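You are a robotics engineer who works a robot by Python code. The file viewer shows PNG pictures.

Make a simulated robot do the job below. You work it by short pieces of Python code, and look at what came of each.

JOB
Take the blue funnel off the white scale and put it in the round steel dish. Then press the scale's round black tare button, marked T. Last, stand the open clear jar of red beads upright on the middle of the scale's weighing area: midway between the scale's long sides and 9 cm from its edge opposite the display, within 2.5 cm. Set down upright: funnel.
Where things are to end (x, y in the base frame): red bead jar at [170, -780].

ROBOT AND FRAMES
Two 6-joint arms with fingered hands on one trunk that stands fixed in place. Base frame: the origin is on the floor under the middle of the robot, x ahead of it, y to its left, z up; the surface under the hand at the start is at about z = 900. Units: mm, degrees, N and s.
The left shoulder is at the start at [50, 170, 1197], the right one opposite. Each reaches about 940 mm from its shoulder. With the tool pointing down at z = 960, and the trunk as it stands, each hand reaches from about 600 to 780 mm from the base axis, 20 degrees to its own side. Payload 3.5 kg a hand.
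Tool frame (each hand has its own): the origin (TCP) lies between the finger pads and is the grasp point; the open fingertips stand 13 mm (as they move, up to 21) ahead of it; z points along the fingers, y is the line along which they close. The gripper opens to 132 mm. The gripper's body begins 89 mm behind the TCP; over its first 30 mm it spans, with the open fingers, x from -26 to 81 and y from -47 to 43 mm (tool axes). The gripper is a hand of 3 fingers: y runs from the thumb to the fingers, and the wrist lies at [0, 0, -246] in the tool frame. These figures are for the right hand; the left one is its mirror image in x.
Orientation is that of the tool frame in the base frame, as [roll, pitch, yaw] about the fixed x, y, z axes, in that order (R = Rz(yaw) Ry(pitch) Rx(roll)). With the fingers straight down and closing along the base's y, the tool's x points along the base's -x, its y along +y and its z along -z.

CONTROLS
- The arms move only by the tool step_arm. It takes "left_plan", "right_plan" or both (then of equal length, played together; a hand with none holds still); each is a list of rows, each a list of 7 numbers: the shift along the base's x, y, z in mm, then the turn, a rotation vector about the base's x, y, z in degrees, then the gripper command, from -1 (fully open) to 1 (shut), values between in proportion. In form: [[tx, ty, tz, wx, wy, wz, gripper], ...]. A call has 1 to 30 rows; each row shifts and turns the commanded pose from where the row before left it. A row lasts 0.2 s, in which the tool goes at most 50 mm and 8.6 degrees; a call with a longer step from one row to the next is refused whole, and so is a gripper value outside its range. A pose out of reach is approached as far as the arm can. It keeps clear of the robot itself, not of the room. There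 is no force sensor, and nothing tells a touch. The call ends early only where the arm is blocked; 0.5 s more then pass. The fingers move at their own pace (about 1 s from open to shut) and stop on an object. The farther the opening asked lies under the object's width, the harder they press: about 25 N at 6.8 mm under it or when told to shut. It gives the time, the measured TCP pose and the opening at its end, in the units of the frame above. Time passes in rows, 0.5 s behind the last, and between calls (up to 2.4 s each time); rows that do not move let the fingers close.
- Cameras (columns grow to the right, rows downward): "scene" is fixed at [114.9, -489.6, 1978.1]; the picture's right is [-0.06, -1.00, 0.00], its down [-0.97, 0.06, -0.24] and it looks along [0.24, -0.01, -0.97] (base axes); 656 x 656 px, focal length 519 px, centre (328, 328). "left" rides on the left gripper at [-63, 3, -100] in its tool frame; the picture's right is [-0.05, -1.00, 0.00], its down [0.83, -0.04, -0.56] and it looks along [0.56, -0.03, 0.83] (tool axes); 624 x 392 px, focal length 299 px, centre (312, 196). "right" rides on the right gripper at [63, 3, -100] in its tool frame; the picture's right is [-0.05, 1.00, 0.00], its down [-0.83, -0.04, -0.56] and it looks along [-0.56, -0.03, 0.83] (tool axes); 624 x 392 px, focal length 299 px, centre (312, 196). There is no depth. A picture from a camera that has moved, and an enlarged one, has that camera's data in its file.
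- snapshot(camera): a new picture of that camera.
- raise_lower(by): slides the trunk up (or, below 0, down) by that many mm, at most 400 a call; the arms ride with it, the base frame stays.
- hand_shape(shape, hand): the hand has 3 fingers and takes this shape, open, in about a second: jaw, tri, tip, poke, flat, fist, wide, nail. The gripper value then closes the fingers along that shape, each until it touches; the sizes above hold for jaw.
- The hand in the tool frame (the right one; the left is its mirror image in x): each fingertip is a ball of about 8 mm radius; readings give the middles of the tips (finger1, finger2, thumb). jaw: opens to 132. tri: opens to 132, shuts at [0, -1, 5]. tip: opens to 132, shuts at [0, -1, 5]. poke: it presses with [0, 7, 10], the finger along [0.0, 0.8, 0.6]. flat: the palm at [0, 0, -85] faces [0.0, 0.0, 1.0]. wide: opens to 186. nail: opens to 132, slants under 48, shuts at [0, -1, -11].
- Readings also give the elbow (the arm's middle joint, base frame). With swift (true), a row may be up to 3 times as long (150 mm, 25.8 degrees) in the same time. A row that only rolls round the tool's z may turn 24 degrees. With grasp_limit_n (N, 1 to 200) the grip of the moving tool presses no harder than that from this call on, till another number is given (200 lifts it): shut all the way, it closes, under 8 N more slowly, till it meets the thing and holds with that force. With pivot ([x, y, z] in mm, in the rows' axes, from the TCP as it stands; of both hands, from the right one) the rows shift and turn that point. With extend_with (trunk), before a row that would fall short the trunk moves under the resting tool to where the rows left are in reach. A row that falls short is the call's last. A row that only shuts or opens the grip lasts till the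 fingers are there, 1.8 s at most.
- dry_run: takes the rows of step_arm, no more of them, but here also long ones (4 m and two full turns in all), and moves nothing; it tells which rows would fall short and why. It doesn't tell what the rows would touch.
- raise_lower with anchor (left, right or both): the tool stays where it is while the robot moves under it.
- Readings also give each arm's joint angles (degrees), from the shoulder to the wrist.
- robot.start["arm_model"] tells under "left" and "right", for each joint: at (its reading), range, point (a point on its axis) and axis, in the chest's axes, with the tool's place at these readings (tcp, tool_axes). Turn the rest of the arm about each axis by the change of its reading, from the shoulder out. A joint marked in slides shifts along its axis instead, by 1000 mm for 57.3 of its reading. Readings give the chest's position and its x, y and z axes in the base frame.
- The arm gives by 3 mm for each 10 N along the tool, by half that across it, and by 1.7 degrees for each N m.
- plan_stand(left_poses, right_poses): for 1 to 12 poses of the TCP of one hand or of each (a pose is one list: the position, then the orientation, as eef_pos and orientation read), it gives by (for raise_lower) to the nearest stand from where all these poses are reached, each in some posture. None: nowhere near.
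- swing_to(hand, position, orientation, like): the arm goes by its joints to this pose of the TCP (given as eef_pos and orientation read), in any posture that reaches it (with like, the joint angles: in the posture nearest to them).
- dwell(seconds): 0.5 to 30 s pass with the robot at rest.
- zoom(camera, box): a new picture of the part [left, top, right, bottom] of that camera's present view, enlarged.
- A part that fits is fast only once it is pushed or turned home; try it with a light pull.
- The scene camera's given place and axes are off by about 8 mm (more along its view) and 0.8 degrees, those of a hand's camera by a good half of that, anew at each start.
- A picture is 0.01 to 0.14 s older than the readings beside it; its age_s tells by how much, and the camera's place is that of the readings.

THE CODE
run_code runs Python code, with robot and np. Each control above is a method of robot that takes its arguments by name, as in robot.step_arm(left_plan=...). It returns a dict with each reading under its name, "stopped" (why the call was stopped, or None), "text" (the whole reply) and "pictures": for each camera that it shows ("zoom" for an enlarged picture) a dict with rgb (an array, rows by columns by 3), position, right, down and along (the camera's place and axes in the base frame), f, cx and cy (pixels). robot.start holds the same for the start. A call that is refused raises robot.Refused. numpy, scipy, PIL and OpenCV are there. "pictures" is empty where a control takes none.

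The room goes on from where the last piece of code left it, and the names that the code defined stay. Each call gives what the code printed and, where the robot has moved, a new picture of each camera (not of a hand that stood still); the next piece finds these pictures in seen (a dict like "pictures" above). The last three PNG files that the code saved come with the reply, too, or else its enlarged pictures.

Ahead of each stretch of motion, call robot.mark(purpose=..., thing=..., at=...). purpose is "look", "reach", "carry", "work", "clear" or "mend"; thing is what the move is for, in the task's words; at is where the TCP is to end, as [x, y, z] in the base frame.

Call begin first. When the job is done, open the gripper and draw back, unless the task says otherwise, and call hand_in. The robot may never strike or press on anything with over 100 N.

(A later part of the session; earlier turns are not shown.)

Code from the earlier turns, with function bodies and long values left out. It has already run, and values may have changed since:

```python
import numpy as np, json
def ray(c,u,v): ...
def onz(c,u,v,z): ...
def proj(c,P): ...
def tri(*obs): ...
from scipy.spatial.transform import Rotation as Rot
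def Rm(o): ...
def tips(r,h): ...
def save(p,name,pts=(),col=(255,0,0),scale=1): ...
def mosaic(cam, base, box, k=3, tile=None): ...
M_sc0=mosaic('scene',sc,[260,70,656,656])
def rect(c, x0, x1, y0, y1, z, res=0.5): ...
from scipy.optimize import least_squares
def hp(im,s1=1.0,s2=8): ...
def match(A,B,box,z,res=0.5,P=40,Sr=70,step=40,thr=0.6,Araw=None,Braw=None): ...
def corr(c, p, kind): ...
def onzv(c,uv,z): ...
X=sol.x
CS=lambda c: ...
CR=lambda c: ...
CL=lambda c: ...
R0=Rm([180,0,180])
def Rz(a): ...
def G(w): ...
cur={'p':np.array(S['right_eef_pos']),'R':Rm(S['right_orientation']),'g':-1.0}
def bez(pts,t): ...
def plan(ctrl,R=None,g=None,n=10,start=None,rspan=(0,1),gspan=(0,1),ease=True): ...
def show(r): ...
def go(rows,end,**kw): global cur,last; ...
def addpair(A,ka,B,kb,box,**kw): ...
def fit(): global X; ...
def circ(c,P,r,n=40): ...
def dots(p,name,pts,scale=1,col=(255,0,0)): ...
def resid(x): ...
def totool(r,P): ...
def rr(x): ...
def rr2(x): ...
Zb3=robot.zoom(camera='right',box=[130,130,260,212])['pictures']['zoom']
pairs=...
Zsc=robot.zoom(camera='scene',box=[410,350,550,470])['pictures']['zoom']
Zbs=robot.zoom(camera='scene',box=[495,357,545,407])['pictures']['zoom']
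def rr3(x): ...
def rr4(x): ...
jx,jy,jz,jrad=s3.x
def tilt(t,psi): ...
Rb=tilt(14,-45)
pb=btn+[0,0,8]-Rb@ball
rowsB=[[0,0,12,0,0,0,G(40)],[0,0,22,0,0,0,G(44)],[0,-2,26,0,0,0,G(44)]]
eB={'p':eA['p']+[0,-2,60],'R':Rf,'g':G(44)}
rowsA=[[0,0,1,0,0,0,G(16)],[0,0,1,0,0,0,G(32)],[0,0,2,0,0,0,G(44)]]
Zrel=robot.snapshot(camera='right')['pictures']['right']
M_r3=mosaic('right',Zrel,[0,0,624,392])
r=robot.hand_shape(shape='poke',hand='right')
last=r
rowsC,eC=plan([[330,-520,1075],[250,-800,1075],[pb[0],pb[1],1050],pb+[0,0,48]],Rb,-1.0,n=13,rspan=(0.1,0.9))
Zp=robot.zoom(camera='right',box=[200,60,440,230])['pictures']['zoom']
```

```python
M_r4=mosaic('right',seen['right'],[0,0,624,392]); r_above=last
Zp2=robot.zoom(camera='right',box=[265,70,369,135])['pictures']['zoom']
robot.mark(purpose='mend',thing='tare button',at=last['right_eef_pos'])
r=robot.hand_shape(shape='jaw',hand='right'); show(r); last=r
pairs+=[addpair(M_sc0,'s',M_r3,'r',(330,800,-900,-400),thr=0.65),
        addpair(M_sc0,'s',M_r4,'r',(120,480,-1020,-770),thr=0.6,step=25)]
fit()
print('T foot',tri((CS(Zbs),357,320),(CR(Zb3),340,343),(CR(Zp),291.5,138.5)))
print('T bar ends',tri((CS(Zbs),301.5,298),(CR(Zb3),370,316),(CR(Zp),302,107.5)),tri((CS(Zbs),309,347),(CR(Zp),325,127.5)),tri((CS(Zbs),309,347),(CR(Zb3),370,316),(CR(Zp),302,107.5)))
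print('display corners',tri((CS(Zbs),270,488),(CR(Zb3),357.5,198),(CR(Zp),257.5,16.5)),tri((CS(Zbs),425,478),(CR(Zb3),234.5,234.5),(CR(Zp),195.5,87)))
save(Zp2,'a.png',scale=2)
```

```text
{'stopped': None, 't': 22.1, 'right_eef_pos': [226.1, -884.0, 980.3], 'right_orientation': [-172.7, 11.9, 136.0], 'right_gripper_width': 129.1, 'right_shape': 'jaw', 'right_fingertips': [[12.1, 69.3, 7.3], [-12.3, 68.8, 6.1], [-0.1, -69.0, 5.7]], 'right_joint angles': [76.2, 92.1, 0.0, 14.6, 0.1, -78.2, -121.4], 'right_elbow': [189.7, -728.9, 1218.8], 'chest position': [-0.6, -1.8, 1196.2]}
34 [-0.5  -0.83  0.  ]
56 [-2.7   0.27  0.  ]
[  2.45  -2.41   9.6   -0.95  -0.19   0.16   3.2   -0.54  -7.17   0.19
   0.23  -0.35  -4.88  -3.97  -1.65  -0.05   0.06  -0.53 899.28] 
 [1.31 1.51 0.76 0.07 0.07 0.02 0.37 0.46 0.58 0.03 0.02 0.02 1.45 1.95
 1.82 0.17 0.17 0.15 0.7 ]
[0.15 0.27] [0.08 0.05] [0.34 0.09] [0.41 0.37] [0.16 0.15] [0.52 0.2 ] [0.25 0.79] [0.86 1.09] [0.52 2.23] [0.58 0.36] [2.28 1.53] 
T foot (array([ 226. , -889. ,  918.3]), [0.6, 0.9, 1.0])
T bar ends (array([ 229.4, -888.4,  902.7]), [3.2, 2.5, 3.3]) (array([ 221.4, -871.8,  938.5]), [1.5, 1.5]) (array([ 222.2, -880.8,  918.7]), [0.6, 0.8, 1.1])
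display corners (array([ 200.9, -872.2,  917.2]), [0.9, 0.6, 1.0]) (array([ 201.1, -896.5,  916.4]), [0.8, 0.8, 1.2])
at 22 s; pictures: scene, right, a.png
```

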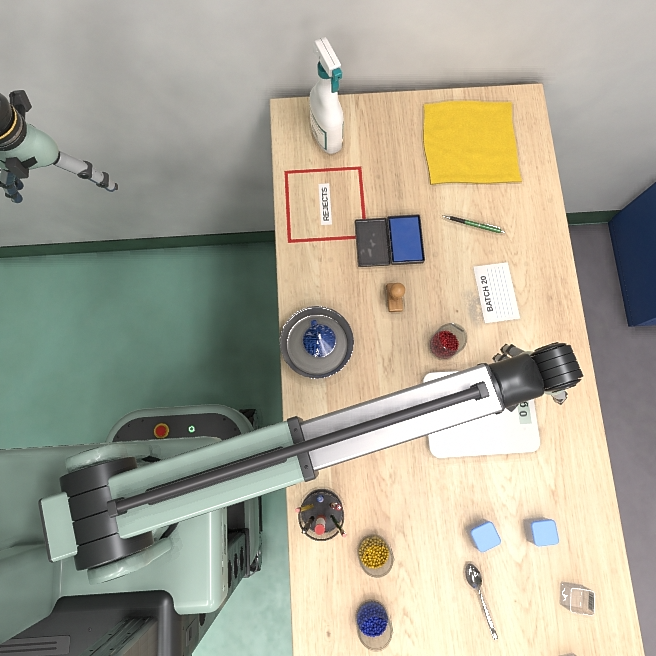

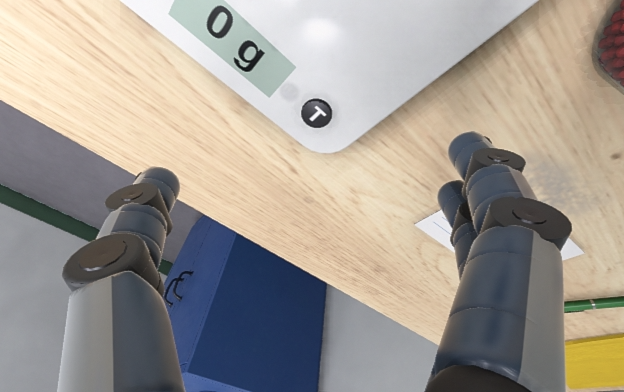

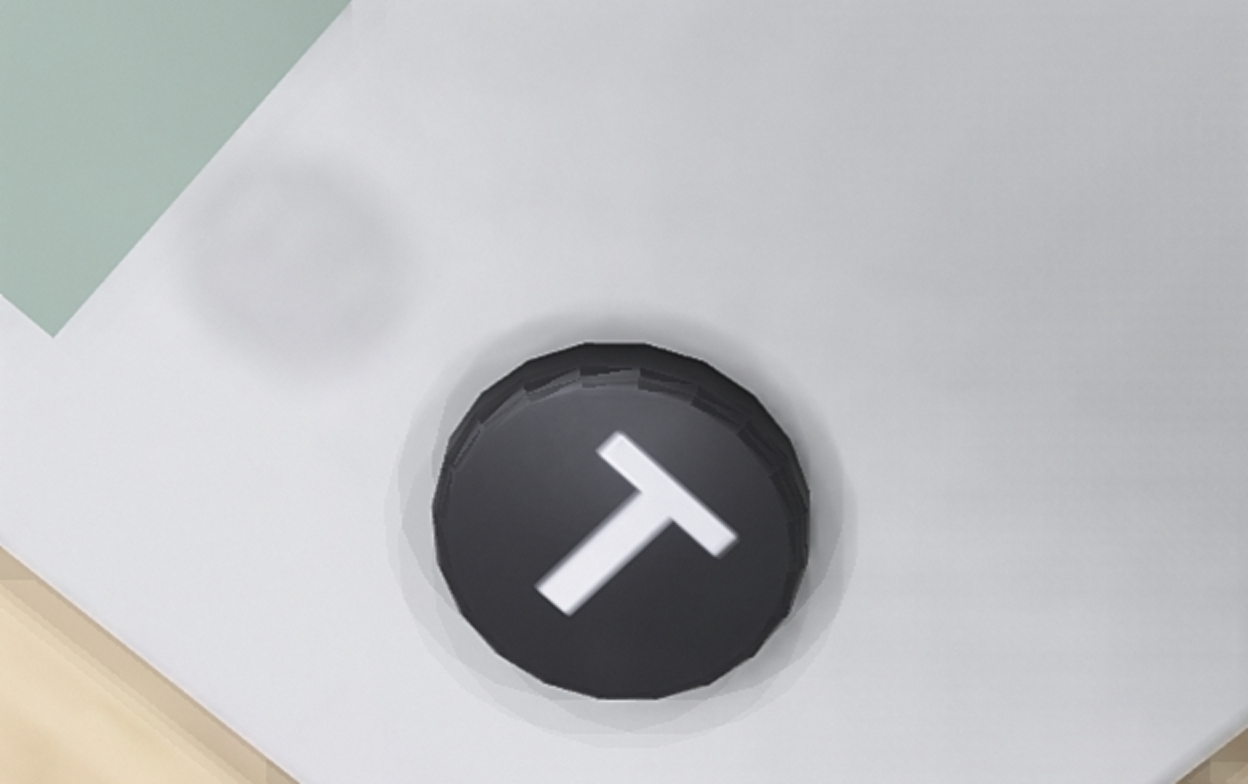

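```python
c=CR(Zp2); print(c['f'])
cs=CS(Zbs); 
for z in (917,919,921):
    B=onz(c,311,267,z); w=(B-c['position'])@c['along']; Bs=onz(cs,328,320,z); ws=(Bs-cs['position'])@cs['along']
    print(z,B,'dia',188.5*w/c['f'],Bs,'dia scene',116*ws/cs['f'],'display width',np.linalg.norm(onz(CR(Zp),257.5,16.5,z-3)-onz(CR(Zp),195.5,87,z-3)),np.linalg.norm(onz(cs,270,488,z-3)-onz(cs,425,478,z-3)))
# local pose refinement of this view against the table texture
A,ka,Bv,kb,ua,ub=pairs[-1]
Pt=onzv(CS(A),ua,X[18])
def rl(d): return ((onzv(corr(CR(Bv),d,'r'),ub,X[18])-Pt)[:,:2]).ravel()
s=least_squares(rl,np.zeros(6),loss='soft_l1',f_scale=0.3);print(s.x,np.median(abs(s.fun)))
cl_=corr(CR(Zp2),s.x,'r');Bq=tri((cs,357,320),(cl_,276,300));print('foot',Bq)
Bq=tri((cs,328,320),(cl_,311,267));print('centre',Bq, 'depth',(Bq[0]-cl_['position'])@cl_['along'])
w=(Bq[0]-cl_['position'])@cl_['along'];o,d=ray(c,311,267);btn=o+d*w/(d@c['along']);print('in the hand readings',btn)
```

```text
1795.3
917 [ 225.42 -883.82  917.  ] dia 17.806340942208987 [ 226.93 -884.79  917.  ] dia scene 17.93742980579116 display width 24.01686247600573 24.0504323375961
919 [ 224.78 -882.81  919.  ] dia 17.57035915518376 [ 226.72 -884.04  919.  ] dia scene 17.903339833403827 display width 23.70477854157809 24.00485457277544
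921 [ 224.13 -881.81  921.  ] dia 17.33437736815853 [ 226.52 -883.29  921.  ] dia scene 17.869249861016495 display width 23.392694607150453 23.95927680795478
[ 5.04 -2.01 -0.83 -0.89 -0.91 -0.27] 0.7743821110955764
foot (array([ 227.2, -888.9,  916.5]), [0.7, 0.7])
centre (array([ 227.7, -884.8,  914.7]), [0.9, 0.9]) depth 172.82414958532507
in the hand readings [ 226.35 -885.27  914.12]
at 22 s; pictures: none, as the robot has not moved
```

```python
btn=np.array([225.8,-884.3,916.0])
def Rt(psi,th,ph): return Rz(psi)@R0@Rot.from_euler('y',th,degrees=True).as_matrix()@Rot.from_euler('x',ph,degrees=True).as_matrix()
Rp=Rt(-48,-11,-3)
th=np.array([0,-45,4.0]); f1=np.array([12,44,5.]); f2=np.array([-12,44,5.])
pt=btn+[0,0,8]-Rp@th
print('TCP at touch',pt,'fingers',pt+Rp@f1,pt+Rp@f2,'knuckle',pt+Rp@np.array([12,72,-40]))
bias=np.array([-0.3,1.0,1.5])
rows,e=plan([[pt[0]-4,pt[1]-5,972],pt-bias+[0,0,14]],Rp,G(72),n=6,gspan=(0,0.7),rspan=(0,0.85))
rowsP,eP=plan([pt-bias+[0,0,-8]],n=4,start=e)
t=robot.dry_run(right_plan=rows+rowsP)['text'];print(t)
assert 'every row' in t
robot.mark(purpose='reach',thing='tare button',at=[float(v) for v in pt])
go(rows,e,grasp_limit_n=20)
T3=tips(last,'right');print(T3)
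Zq=robot.zoom(camera='right',box=[110,100,290,220])['pictures']['zoom']; c=CR(Zq)
dots(c,'a.png',circ(c,T3[2],8)+[T3[2]-[0,0,k] for k in np.arange(0,26,2)]+[btn+9*np.array([np.cos(a),np.sin(a),0]) for a in np.linspace(0,6.28,30)],scale=2)
```

```text
TCP at touch [ 258.23 -853.47  930.23] fingers [ 283.54 -815.52  925.3 ] [ 299.3  -833.03  929.88] knuckle [ 296.64 -791.81  970.85]
every row is in reach
right fingertips at the last pose, as now bent (base frame): [[303.0, -799.0, 916.0], [318.0, -817.0, 922.0], [208.0, -902.0, 912.0]]
{'stopped': None, 't': 23.9, 'right_eef_pos': [257.6, -852.4, 944.4], 'right_orientation': [177.2, 10.9, 132.1], 'right_gripper_width': 72.8, 'right_shape': 'jaw', 'right_fingertips': [[12.0, 41.6, 4.3], [-12.0, 42.4, 5.1], [-0.1, -46.9, 3.6]], 'right_joint angles': [75.6, 89.3, 0.0, 14.7, 7.7, -80.8, -118.6], 'right_elbow': [191.7, -728.7, 1190.2], "right joints allow a turn about the tool's z of": [290.0, -50.0], 'chest position': [-0.5, -1.8, 1196.2]}
off the aim [-0.93  2.07  1.67] [-0.06  0.21  0.06]
[array([ 280.97, -815.98,  939.91]), array([ 297.49, -833.01,  943.7 ]), array([ 223.79, -884.59,  938.64])]
at 24 s; pictures: scene, right, a.png
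```

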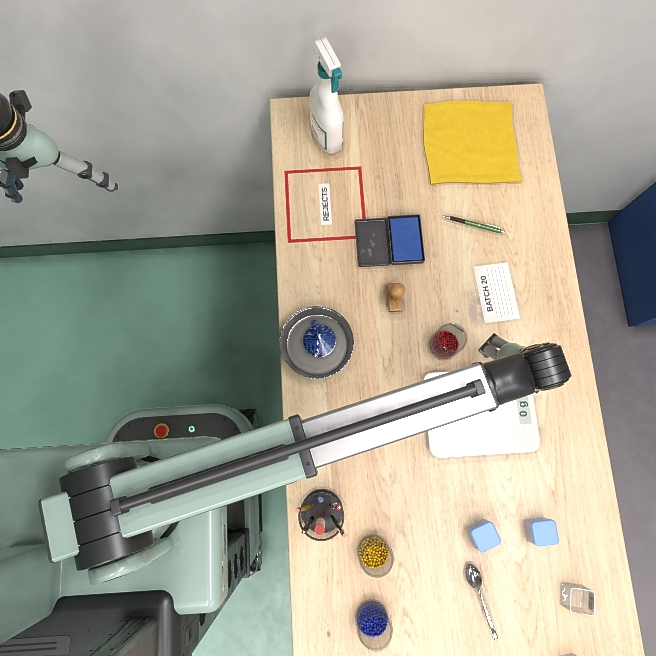

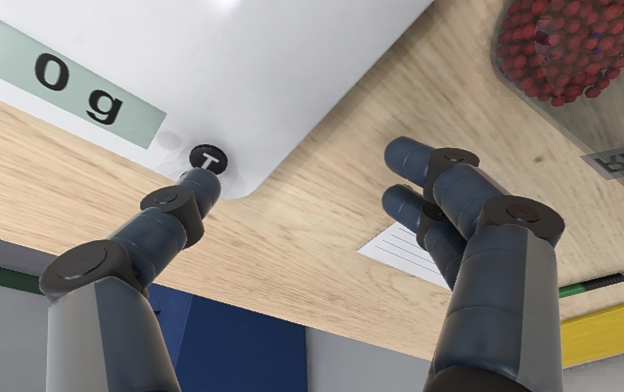

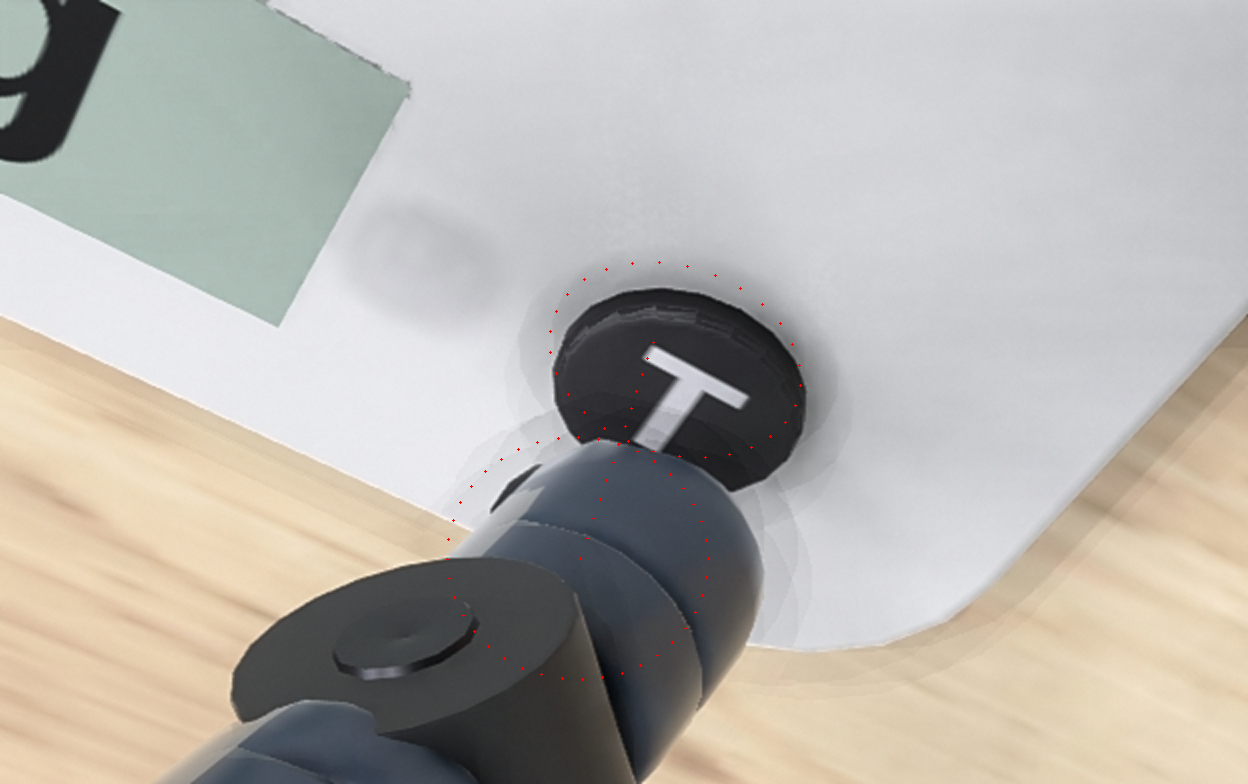

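```python
c=CR(Zq)
def atdepth(c,u,v,w):
    o,d=ray(c,u,v);return o+d*w/(d@c['along'])
wt=(T3[2]-c['position'])@c['along']
ballv=atdepth(c,320,281,wt); print('seen thumb ball',ballv,'read',T3[2])
print('T bar',tri((CR(Zp2),304.5,220),(c,324,176.5)),tri((CR(Zp2),363.5,273.5),(c,372,202)))
print('display',tri((CR(Zp),257.5,16.5),(c,205,42)),tri((CR(Zp),195.5,87),(c,139.5,163)))
for z in (914,916,918,920):
    print(z,onz(c,340,203,z),'disp w',np.linalg.norm(onz(c,205,42,z-3)-onz(c,139.5,163,z-3)),'bar',np.linalg.norm(onz(c,324,176.5,z)-onz(c,372,202,z)),np.linalg.norm(onz(CS(Zbs),301.5,298,z)-onz(CS(Zbs),309,347,z)))
```

```text
seen thumb ball [ 226.87 -882.18  939.  ] read [ 223.79 -884.59  938.64]
T bar (array([ 221.4, -878.9,  922.1]), [1.3, 1.3]) (array([ 228.8, -878.9,  922.2]), [1.3, 1.3])
display (array([ 200.8, -871.9,  917.8]), [1.1, 1.1]) (array([ 200.9, -894.8,  918.9]), [1.3, 1.3])
914 [ 228.2  -889.38  914.  ] disp w 25.45986027005673 bar 7.926982671927937 7.63485536116735
916 [ 227.78 -887.73  916.  ] disp w 25.05445303930193 bar 7.797669598693161 7.620386613279303
918 [ 227.36 -886.08  918.  ] disp w 24.6490458085469 bar 7.668356525458355 7.605917865391286
920 [ 226.95 -884.44  920.  ] disp w 24.243638577791874 bar 7.53904345222355 7.591449117503208
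at 24 s; pictures: none, as the robot has not moved
```

```python
d=np.array([1.3,-1.0,-17.5])
robot.mark(purpose='work',thing='tare button',at=[float(v) for v in np.array(last['right_eef_pos'])+d])
g=G(72)
rows=[[0.7,-0.5,-5,0,0,0,g],[0.6,-0.5,-5,0,0,0,g],[0,0,-3.5,0,0,0,g],[0,0,-2.5,0,0,0,g],[0,0,-1.5,0,0,0,g]]
r_pre=last
go(rows,{'p':cur['p']+d,'R':Rp,'g':g})
T4=tips(last,'right');print(T4)
Zq2=robot.zoom(camera='right',box=[130,130,270,220])['pictures']['zoom']; save(Zq2,'a.png',scale=2)
```

```text
{'stopped': None, 't': 25.3, 'right_eef_pos': [260.8, -854.4, 935.0], 'right_orientation': [178.3, 11.1, 132.2], 'right_gripper_width': 71.7, 'right_shape': 'jaw', 'right_fingertips': [[12.3, 44.0, 5.4], [-11.6, 44.1, 5.6], [0.3, -46.3, 3.3]], 'right_joint angles': [75.1, 88.2, 0.0, 14.7, 6.7, -79.1, -118.2], 'right_elbow': [198.7, -728.4, 1178.6], "right joints allow a turn about the tool's z of": [290.0, -50.0], 'chest position': [-1.1, 0.4, 1196.7]}
off the aim [0.97 1.07 9.77] [-0.93  0.88 -0.05]
[array([ 285.92, -816.39,  928.62]), array([ 301.78, -833.72,  933.02]), array([ 226.99, -885.87,  930.36])]
at 25 s; pictures: scene, right, a.png
```

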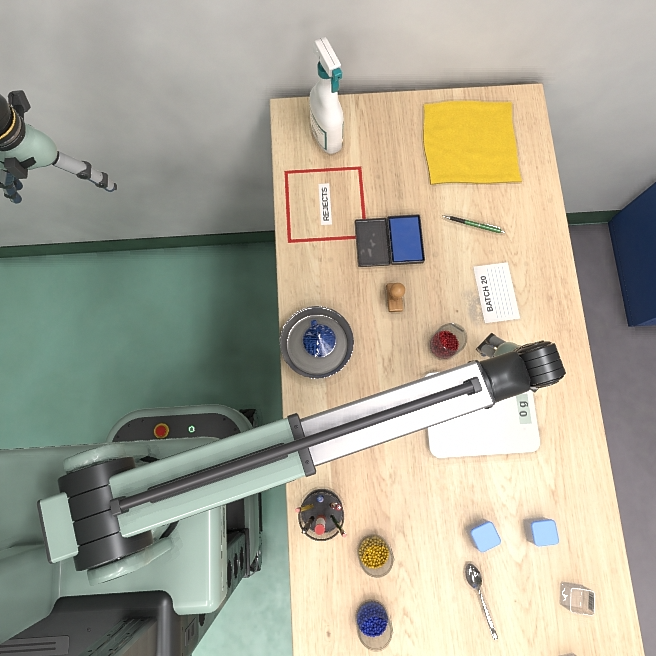

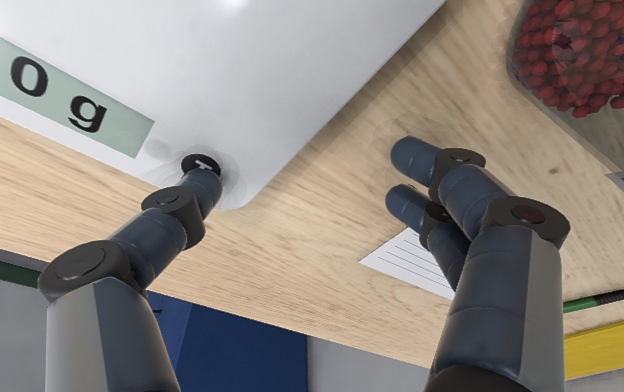

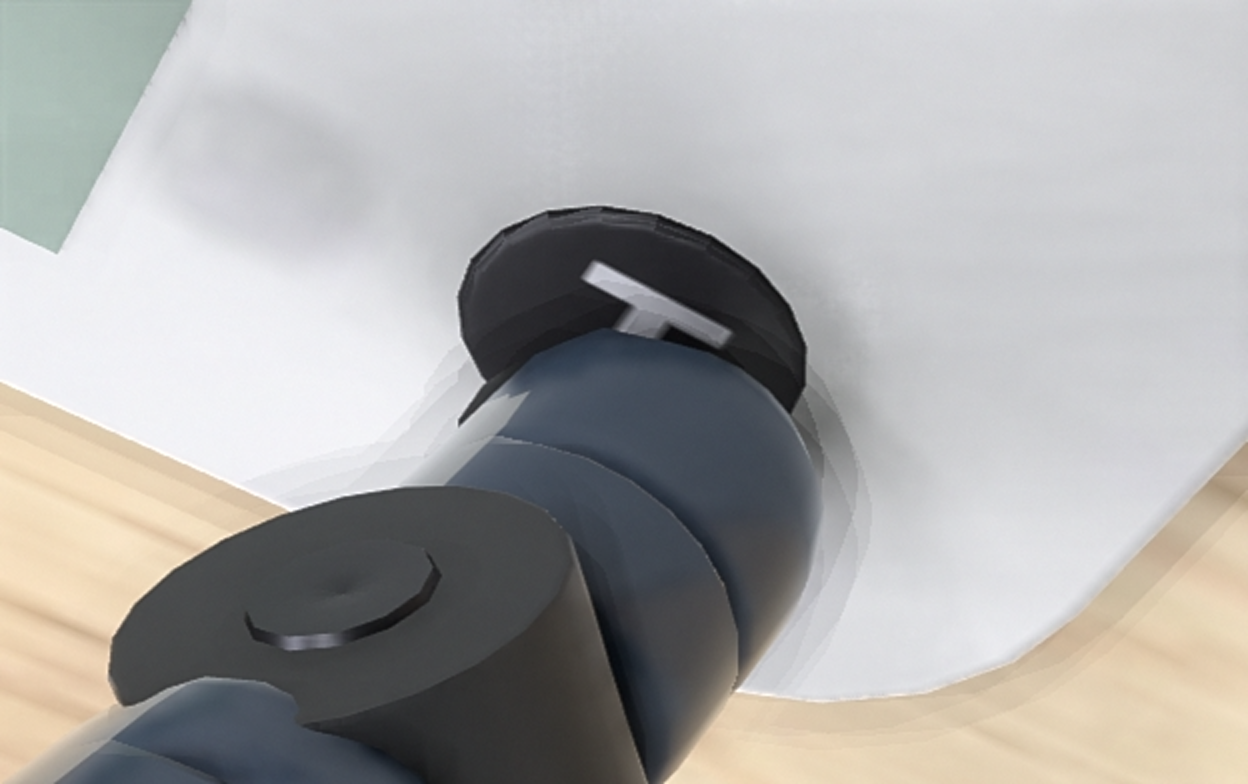

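```python
Rj=Rz(-48)@R0
pc=np.array([268,-845,1012.])
robot.mark(purpose='clear',thing='tare button',at=[float(v) for v in pc])
rows,e=plan([cur['p']+[0,0,55],pc],Rj,G(92),n=5,rspan=(0.3,1),gspan=(0.4,1))
p=cur['p'].copy()
for r_ in rows: p=p+r_[:3]; print(p.round(0),np.round(r_[3:],2))
go(rows,e)
M_r5=mosaic('right',seen['right'] if False else robot.snapshot(camera='right')['pictures']['right'],[0,0,624,392])
c=CR(M_r5)
pts=[[312.5+jrad*np.cos(a),-742.5+jrad*np.sin(a),jz] for a in np.linspace(0,6.28,60)]+[[312.5+29.5*np.cos(a),-742.5+29.5*np.sin(a),900] for a in np.linspace(0,6.28,60)]
dots(c,'a.png',pts,col=(0,255,0))
```

```text
[ 260. -855.  937.] [ 0.    0.   -0.   -0.09]
[ 261. -854.  957.] [ 0.48  0.74 -0.02 -0.09]
[ 263. -852.  981.] [ 2.01  3.11 -0.09 -0.19]
[ 266. -848. 1001.] [ 2.33  3.62 -0.11 -0.29]
[ 268. -845. 1012.] [ 1.36  2.11 -0.06 -0.39]
{'stopped': None, 't': 27.1, 'right_eef_pos': [265.8, -846.8, 993.7], 'right_orientation': [178.9, 4.5, 132.3], 'right_gripper_width': 83.5, 'right_shape': 'jaw', 'right_fingertips': [[11.9, 50.4, 4.5], [-12.2, 49.4, 5.0], [-0.2, -50.7, 4.6]], 'right_joint angles': [73.3, 93.7, 0.0, 15.8, 2.9, -90.1, -115.5], 'right_elbow': [219.3, -740.6, 1232.9], 'right hand out of reach, approached as far as the arm can': 'row 4 (row 4: joint 3 at its end (1 is at the shoulder); short by 9.0 mm and 2.0 degrees)', "right joints allow a turn about the tool's z of": [280.0, -50.0], 'chest position': [0.5, -1.3, 1196.7]}
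off the aim [ -2.2  -1.8 -18.3] [-2.6  -3.83  0.34]
at 27 s; pictures: scene, right, a.png
```

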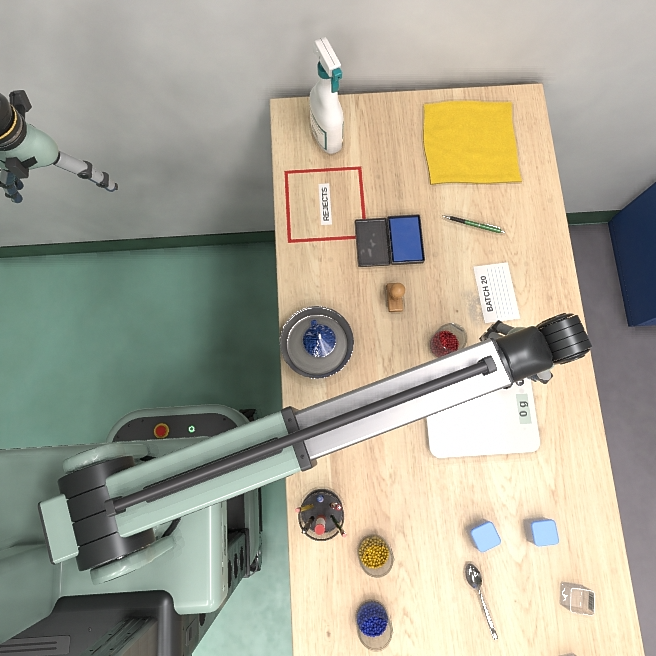

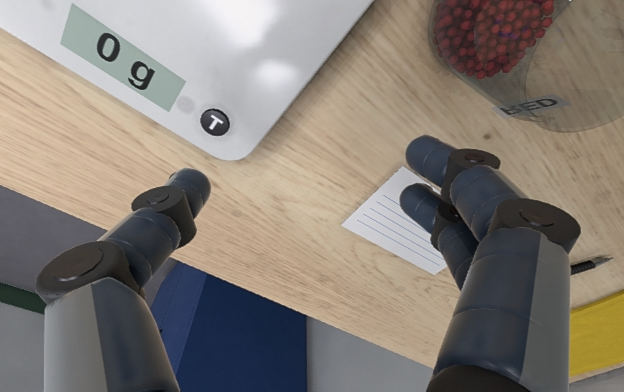

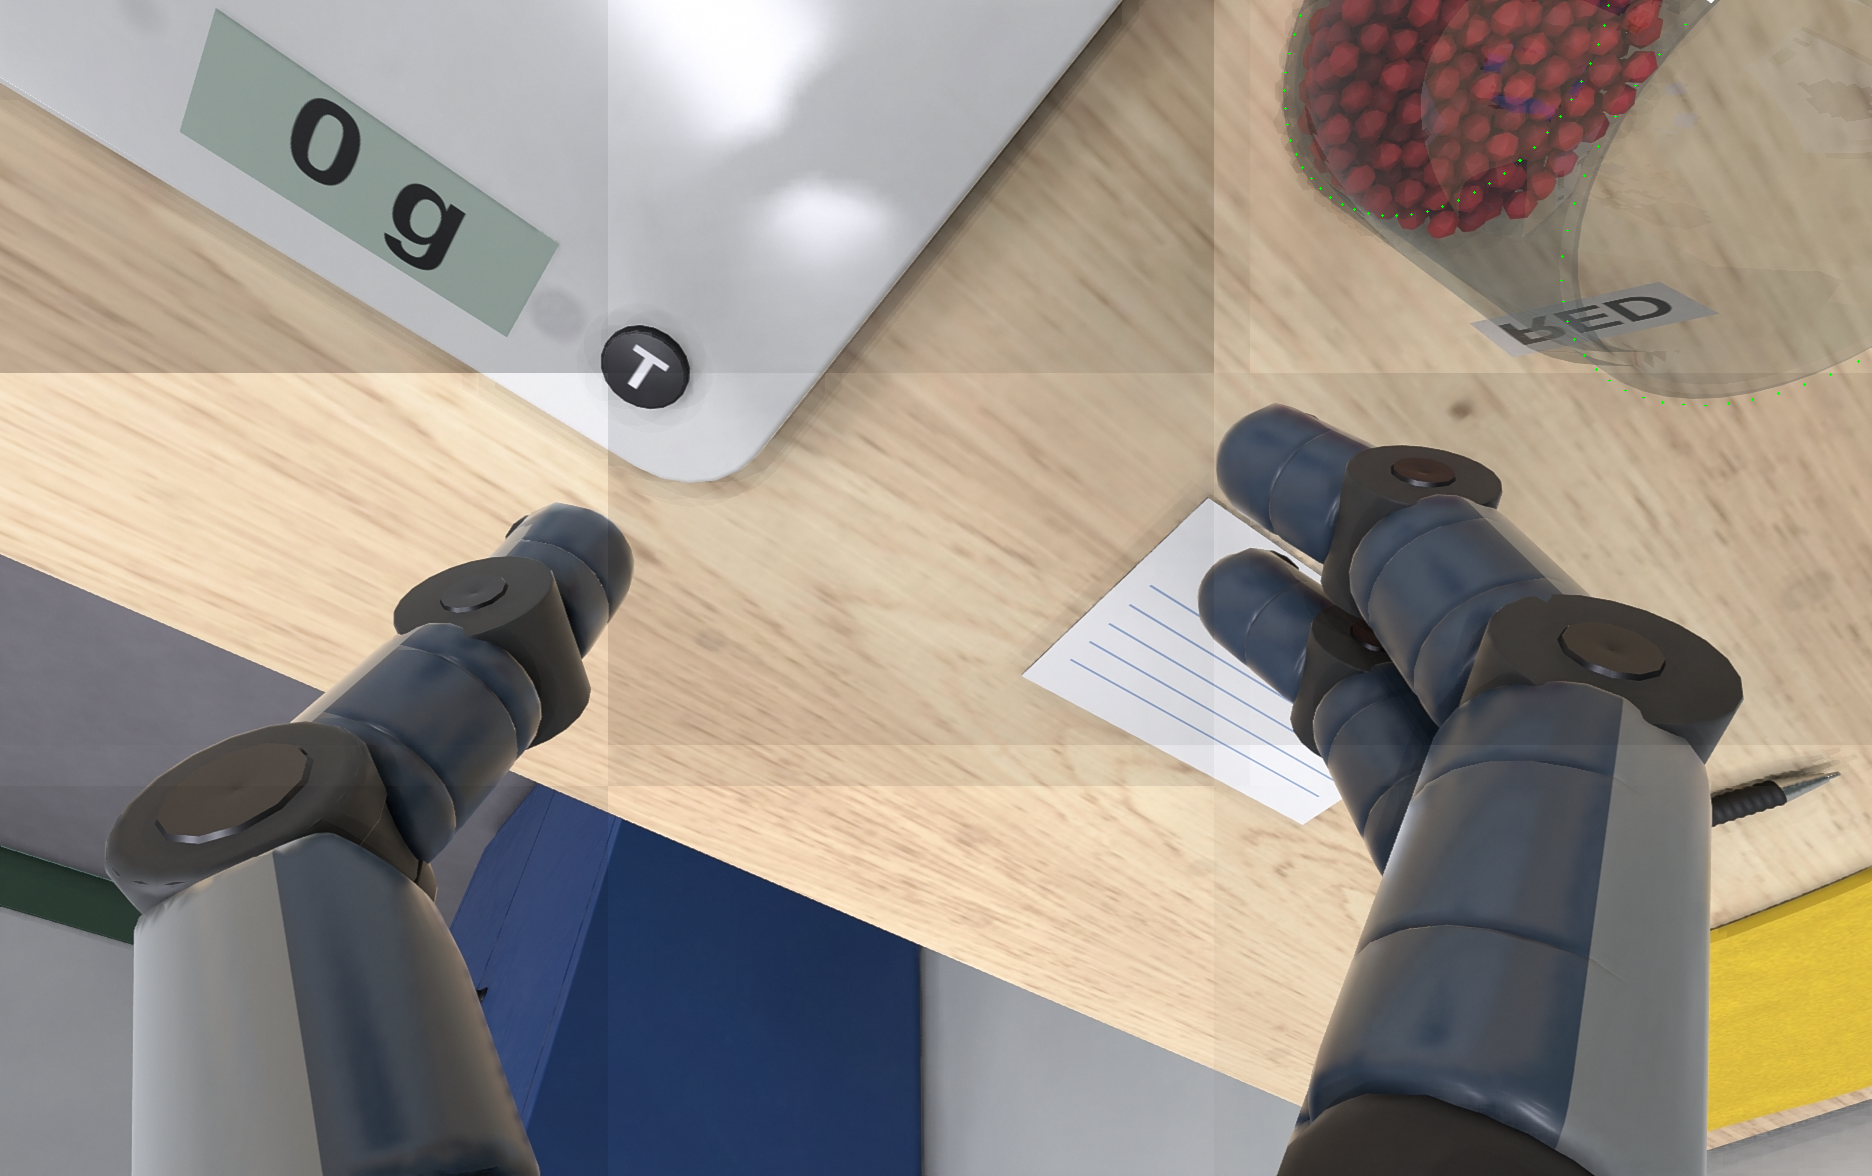

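```python
print(robot.dry_run(right_plan=[[0,0,0,0,0,0,G(84)]])['text'])
print(tips(last,'right'))
print(last['text'])
print(robot.dry_run(right_plan=[[10,20,10,0,0,0,G(84)]])['text'])
```

```text
every row is in reach
right fingertips at the last pose, as now bent (base frame): [[294.0, -806.0, 989.0], [310.0, -824.0, 991.0], [227.0, -883.0, 988.0]]
[array([ 295.34, -804.26,  989.25]), array([ 310.8 , -822.73,  990.62]), array([ 228.8 , -881.33,  988.16])]
t: 27.1
left_eef_pos: [548.3, -90.8, 1215.0]
left_orientation: [179.8, 0.2, 180.0]
left_gripper_width: 131.7
left_shape: jaw
left_fingertips: [[-11.9, 74.5, 4.9], [12.6, 74.7, 4.8], [-0.6, -74.9, 4.0]]
left_joint angles: [-27.6, 115.3, 0.0, 11.6, -0.2, -115.2, 117.5]
left_elbow: [466.1, -48.7, 1417.9]
right_eef_pos: [265.8, -846.8, 993.7]
right_orientation: [178.9, 4.5, 132.3]
right_gripper_width: 83.5
right_shape: jaw
right_fingertips: [[11.9, 50.4, 4.5], [-12.2, 49.4, 5.0], [-0.2, -50.7, 4.6]]
right_joint angles: [73.3, 93.7, 0.0, 15.8, 2.9, -90.1, -115.5]
right_elbow: [219.3, -740.6, 1232.9]
right hand out of reach, approached as far as the arm can: row 4 (row 4: joint 3 at its end (1 is at the shoulder); short by 9.0 mm and 2.0 degrees)
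right joints allow a turn about the tool's z of: [280.0, -50.0]
trunk travel left (down, up): [-682.0, 28.0]
chest position: [0.5, -1.3, 1196.7]
chest axes: [[1.0, 0.0, 0.0002], [0.0, 1.0, 0.0011], [-0.0002, -0.0011, 1.0]]
every row is in reach
right fingertips at the last pose, as now bent (base frame): [[304.0, -786.0, 999.0], [320.0, -804.0, 1001.0], [237.0, -863.0, 998.0]]
at 27 s; pictures: scene
```

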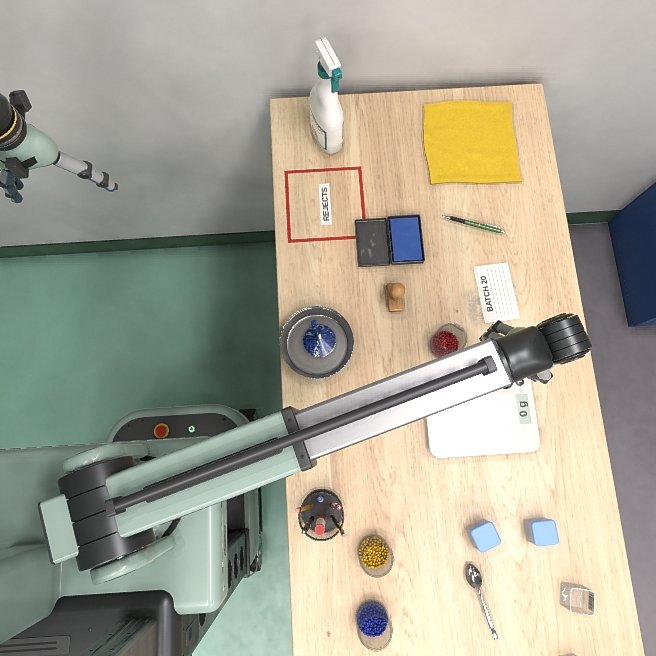

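```python
cur={'p':np.array([264.5,-848.4,993.7]),'R':Rm(last['right_orientation']),'g':G(84)}
J=np.array([312.5,-742.5])
bias=np.array([0.5,1.5,2.0])
pg=np.r_[J,959.]+Rj@np.array([0,1.0,0])
rows,e=plan([[266,-842,1065],[pg[0],pg[1]-6,1085],[pg[0]-.5,pg[1]-1.5,1045],pg-bias],Rj,G(96),n=11,rspan=(0.15,0.65),gspan=(0,0.4))
def sim(rows,st):
    p=st['p'].copy();R=st['R'].copy();out=[]
    for r_ in rows:
        for k in range(4):
            p=p+np.array(r_[:3])/4;R=Rot.from_rotvec(np.array(r_[3:6])/4,degrees=True).as_matrix()@R
            out.append((p.copy(),R.copy(),(1-r_[6])*66))
    return out
def djar(P):
    dr=np.hypot(*(P[:2]-J))-30; dz=P[2]-994
    return np.hypot(max(dr,0),max(dz,0)) if (dr>0 or dz>0) else -1
for p,R,w in sim(rows,cur)[3::4]:
    print(p.round(0),[round(djar(p+R@np.array(t))-9) for t in ([12,w/2+8,5],[-12,w/2+8,5],[0,-w/2-9,4])])
t=robot.dry_run(right_plan=rows)['text'];print(t)
mn=min(djar(p+R@np.array(t_))-9 for p,R,w in sim(rows,cur) for t_ in ([12,w/2+8,5],[-12,w/2+8,5],[0,-w/2-9,4]));print('least gap',mn)
if 'every row' in t and mn>10:
    robot.mark(purpose='reach',thing='red bead jar',at=[float(v) for v in pg])
    go(rows,e)
    M_r6=mosaic('right',robot.snapshot(camera='right')['pictures']['right'],[110,0,520,392])
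    dots(CR(M_r6),'a.png',pts+sum([circ(CR(M_r6),t,8) for t in tips(last,'right')],[]),col=(0,255,0))
```

```text
[ 265. -847. 1003.] [25, 40, 125]
[ 267. -842. 1018.] [24, 39, 122]
[ 272. -831. 1035.] [30, 40, 115]
[ 281. -812. 1050.] [42, 45, 103]
[ 292. -788. 1057.] [49, 50, 86]
[ 304. -764. 1050.] [43, 44, 62]
[ 310. -750. 1028.] [26, 27, 36]
[ 312. -745. 1004.] [17, 17, 20]
[ 313. -744.  982.] [17, 18, 19]
[ 313. -743.  966.] [18, 18, 18]
[ 313. -743.  957.] [18, 18, 18]
every row is in reach
right fingertips at the last pose, as now bent (base frame): [[342.0, -701.0, 952.0], [358.0, -719.0, 952.0], [275.0, -777.0, 952.0]]
least gap 16.44206440243002
{'stopped': None, 't': 29.8, 'right_eef_pos': [310.1, -742.4, 957.7], 'right_orientation': [-180.0, 0.1, 131.8], 'right_gripper_width': 95.7, 'right_shape': 'jaw', 'right_fingertips': [[12.3, 54.5, 4.4], [-11.8, 55.6, 5.0], [-0.4, -57.1, 5.6]], 'right_joint angles': [65.4, 90.8, 0.0, 11.9, -0.1, -90.7, -107.2], 'right_elbow': [267.9, -648.2, 1204.1], "right joints allow a turn about the tool's z of": [280.0, -60.0], 'chest position': [0.6, -1.2, 1196.7]}
off the aim [-2.64  0.93  0.7 ] [-0.07 -0.07 -0.2 ]
at 30 s; pictures: scene, right, a.png
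```

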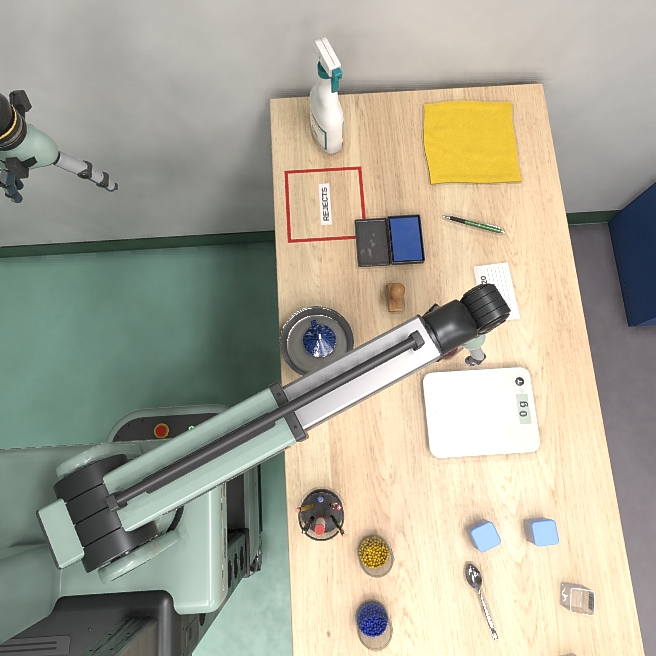

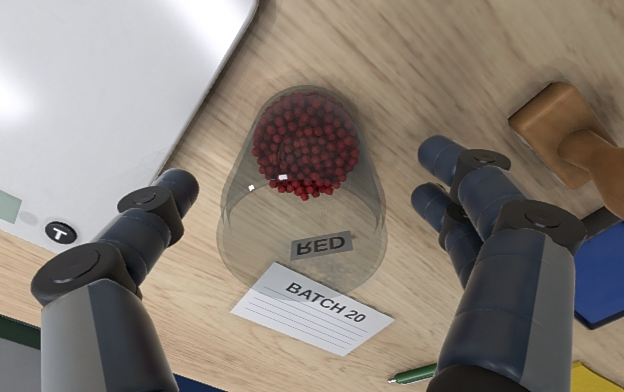

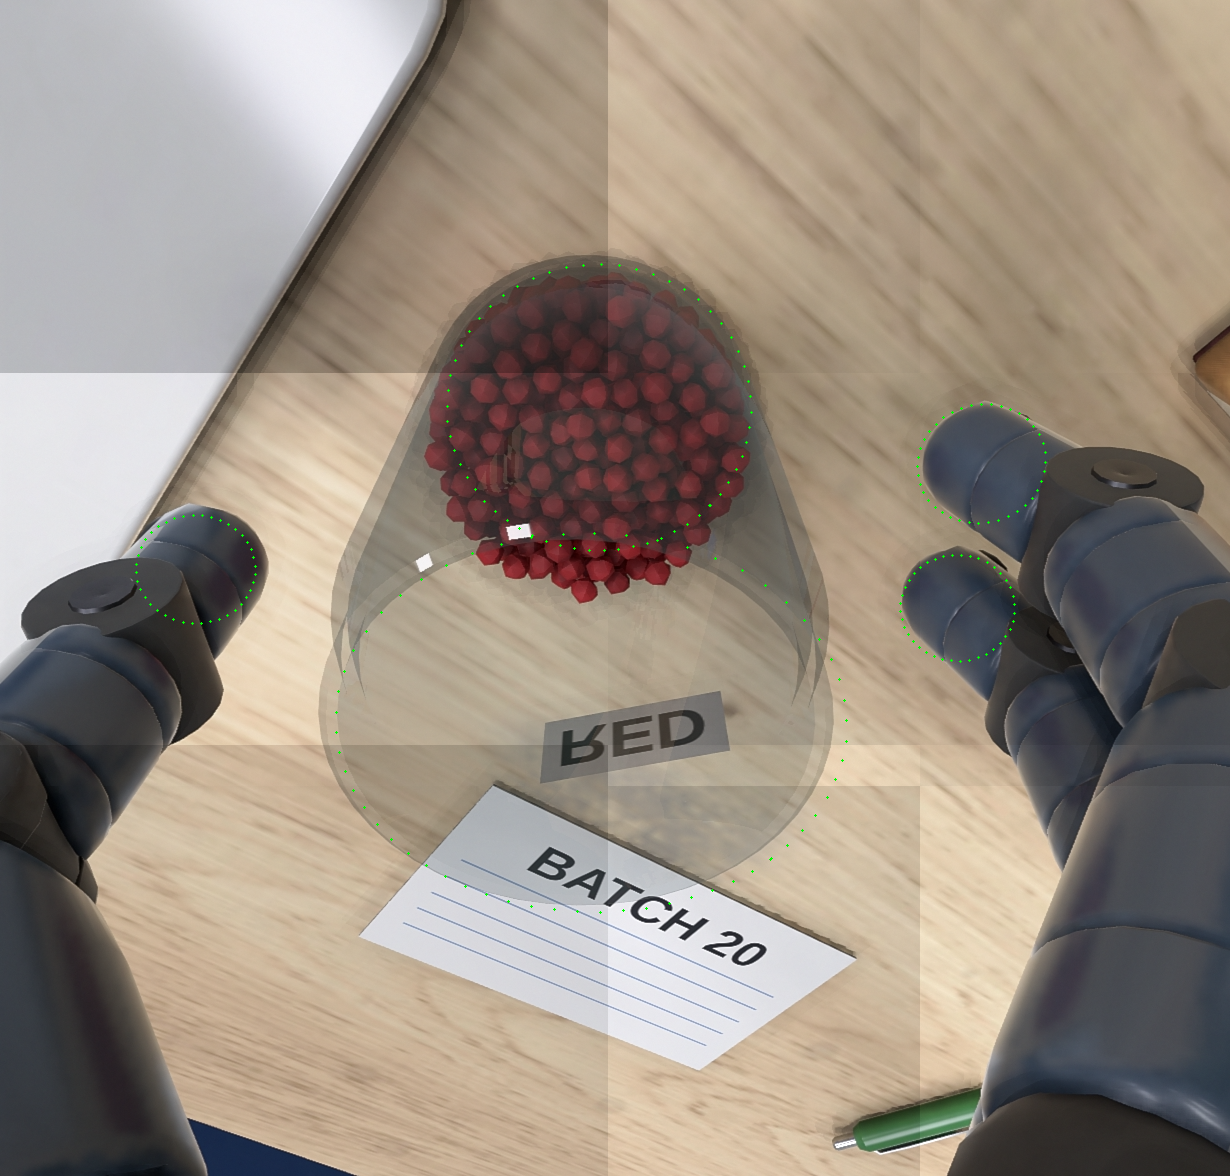

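```python
cs=CS(Zsc)
def line(ps,z): 
    P=np.array([onz(cs,*p,z)[:2] for p in ps]); return P
zs=917
far=line([(66,220),(77,360),(89,490)],zs); s1=line([(120,152),(300,139),(500,128)],zs); s2=line([(150,549),(350,537),(560,525)],zs)
print(far,s1,s2)
target=np.array([(s1[:,0].mean()+s2[:,0].mean())/2,far[:,1].mean()-90]);print('target',target)
d=Rj@np.array([-1.0,0.3,0])
rows=[[*map(float,d),0,0,0,G(76)],[0,0,0,0,0,0,1.0]]
go(rows,{'p':cur['p']+d,'R':Rj,'g':1.0},grasp_limit_n=15)
r_grasp=last
Zj=robot.zoom(camera='right',box=[120,70,490,310])['pictures']['zoom']; save(Zj,'a.png',scale=2)
```

```text
[[ 227.29 -689.54]
 [ 167.52 -688.22]
 [ 113.32 -687.77]] [[ 255.34 -715.94]
 [ 256.34 -794.7 ]
 [ 255.95 -882.16]] [[  87.77 -710.82]
 [  87.68 -795.09]
 [  87.34 -883.68]]
target [ 171.74 -778.51]
{'stopped': None, 't': 32.3, 'right_eef_pos': [311.1, -743.3, 957.0], 'right_orientation': [-180.0, 0.1, 131.8], 'right_gripper_width': 53.4, 'right_shape': 'jaw', 'right_fingertips': [[12.3, 31.8, 5.3], [-12.1, 31.0, 5.1], [0.2, -38.7, 4.5]], 'right_joint angles': [65.4, 90.7, 0.0, 11.9, -0.1, -90.6, -107.1], 'right_elbow': [268.3, -651.0, 1203.4], "right joints allow a turn about the tool's z of": [280.0, -60.0], 'chest position': [0.6, -1.2, 1196.7]}
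off the aim [-2.54  0.57  0.  ] [-0.07 -0.07 -0.2 ]
at 32 s; pictures: scene, right, a.png
```

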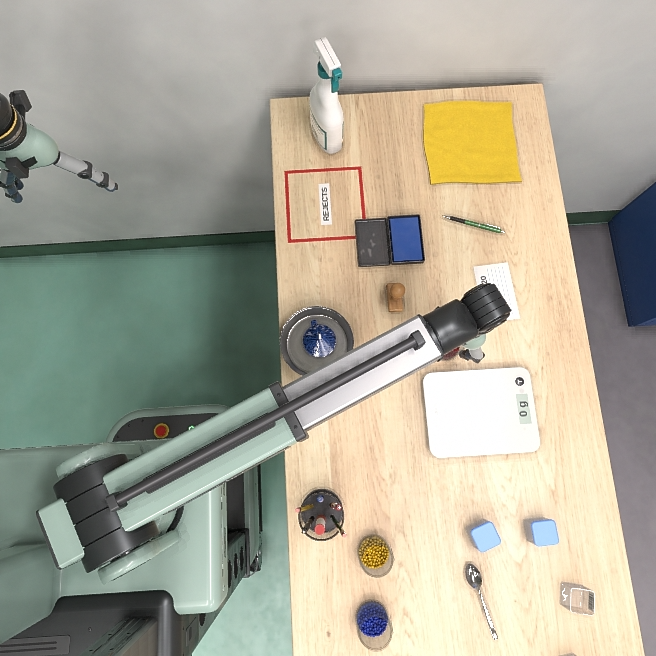

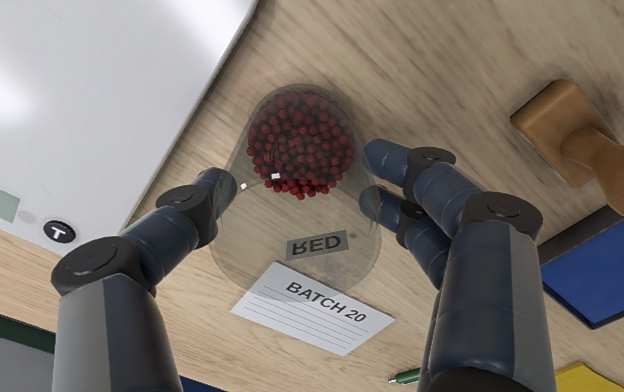

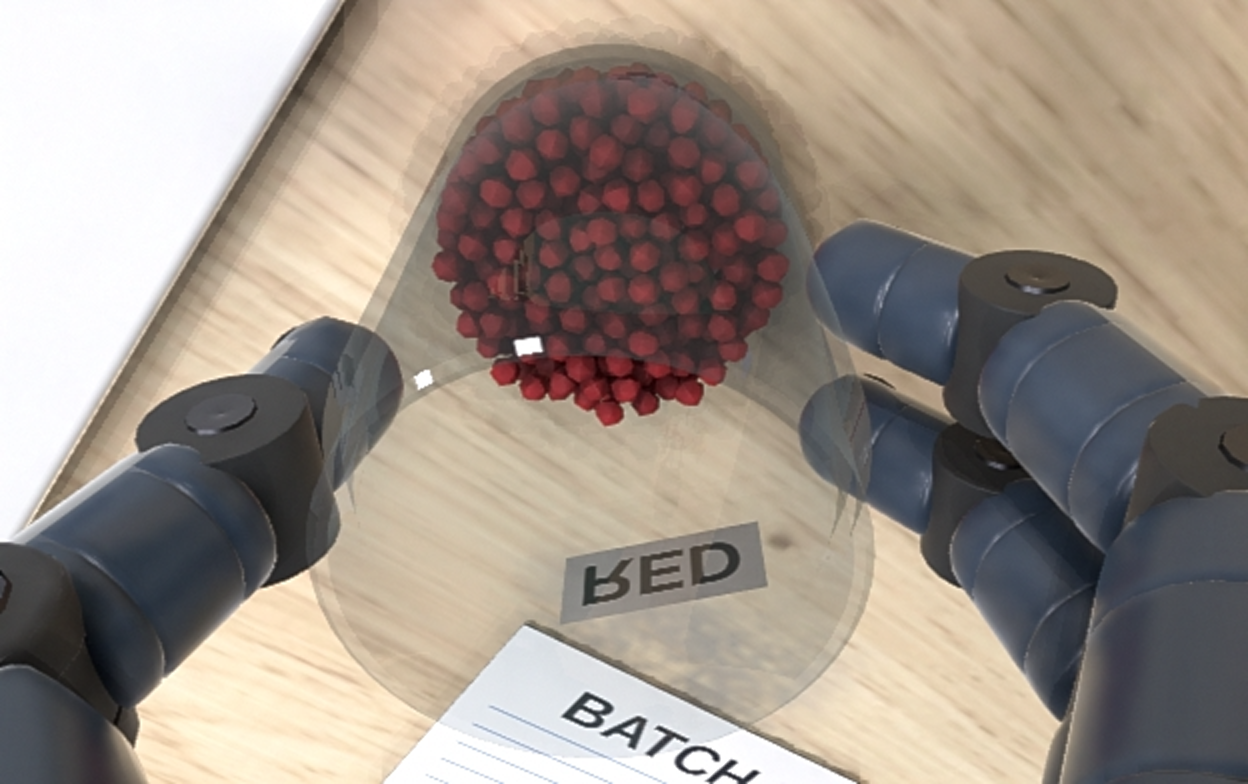

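```python
target=np.array([171.3,-779.0])
pe=np.r_[target,0]+Rj@np.array([0,2.0,0])+[1.2,-1.0,0]; pe[2]=cur['p'][2]+16.5
p0=cur['p'].copy()
rows,e=plan([p0+[0,0,62],p0+[-12,-3,66],[pe[0]+5,pe[1]+1,pe[2]+40],[pe[0],pe[1],pe[2]+35],pe],n=14)
p=p0.copy()
for r_ in rows: p=p+r_[:3]; print(p.round(0),'lift',round(p[2]-p0[2]),'gap to scale edge',round(p[0]-4-30-256),round(np.linalg.norm(r_[:3])))
t=robot.dry_run(right_plan=rows)['text'];print(t)
ok=all((p[2]-p0[2]>26) for p,R,w in sim(rows,cur) if 200<p[0]<300)
if 'every row' in t and ok:
    robot.mark(purpose='carry',thing='red bead jar',at=[float(v) for v in pe])
    go(rows,e)
    Zj2=robot.zoom(camera='right',box=[120,70,490,310])['pictures']['zoom']; save(Zj2,'a.png',scale=2)
```

```text
[ 314. -744.  963.] lift 6 gap to scale edge 24 6
[ 313. -744.  973.] lift 16 gap to scale edge 23 10
[ 311. -745.  986.] lift 29 gap to scale edge 21 13
[ 303. -746.  999.] lift 42 gap to scale edge 13 16
[ 289. -750. 1008.] lift 51 gap to scale edge -1 18
[ 271. -755. 1013.] lift 56 gap to scale edge -19 19
[ 251. -759. 1014.] lift 57 gap to scale edge -39 20
[ 232. -764. 1013.] lift 56 gap to scale edge -58 20
[ 214. -769. 1011.] lift 54 gap to scale edge -76 19
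[ 197. -773. 1006.] lift 49 gap to scale edge -93 18
[ 183. -776.  999.] lift 42 gap to scale edge -107 16
[ 176. -778.  989.] lift 32 gap to scale edge -114 13
[ 174. -779.  979.] lift 22 gap to scale edge -116 10
[ 174. -779.  974.] lift 16 gap to scale edge -116 6
every row is in reach
right fingertips at the last pose, as now bent (base frame): [[190.0, -748.0, 968.0], [205.0, -767.0, 968.0], [145.0, -805.0, 969.0]]
{'stopped': None, 't': 35.5, 'right_eef_pos': [176.0, -779.2, 974.4], 'right_orientation': [179.9, 0.2, 131.8], 'right_gripper_width': 53.5, 'right_shape': 'jaw', 'right_fingertips': [[12.6, 30.6, 5.0], [-12.1, 31.0, 5.1], [0.2, -38.7, 4.5]], 'right_joint angles': [78.3, 92.3, 0.0, 11.5, 0.0, -92.2, -120.1], 'right_elbow': [153.2, -678.1, 1216.1], "right joints allow a turn about the tool's z of": [290.0, -50.0], 'chest position': [0.4, -0.9, 1196.8]}
off the aim [ 2.01 -0.54  0.9 ] [-0.08 -0.21 -0.2 ]
at 36 s; pictures: scene, right, a.png
```

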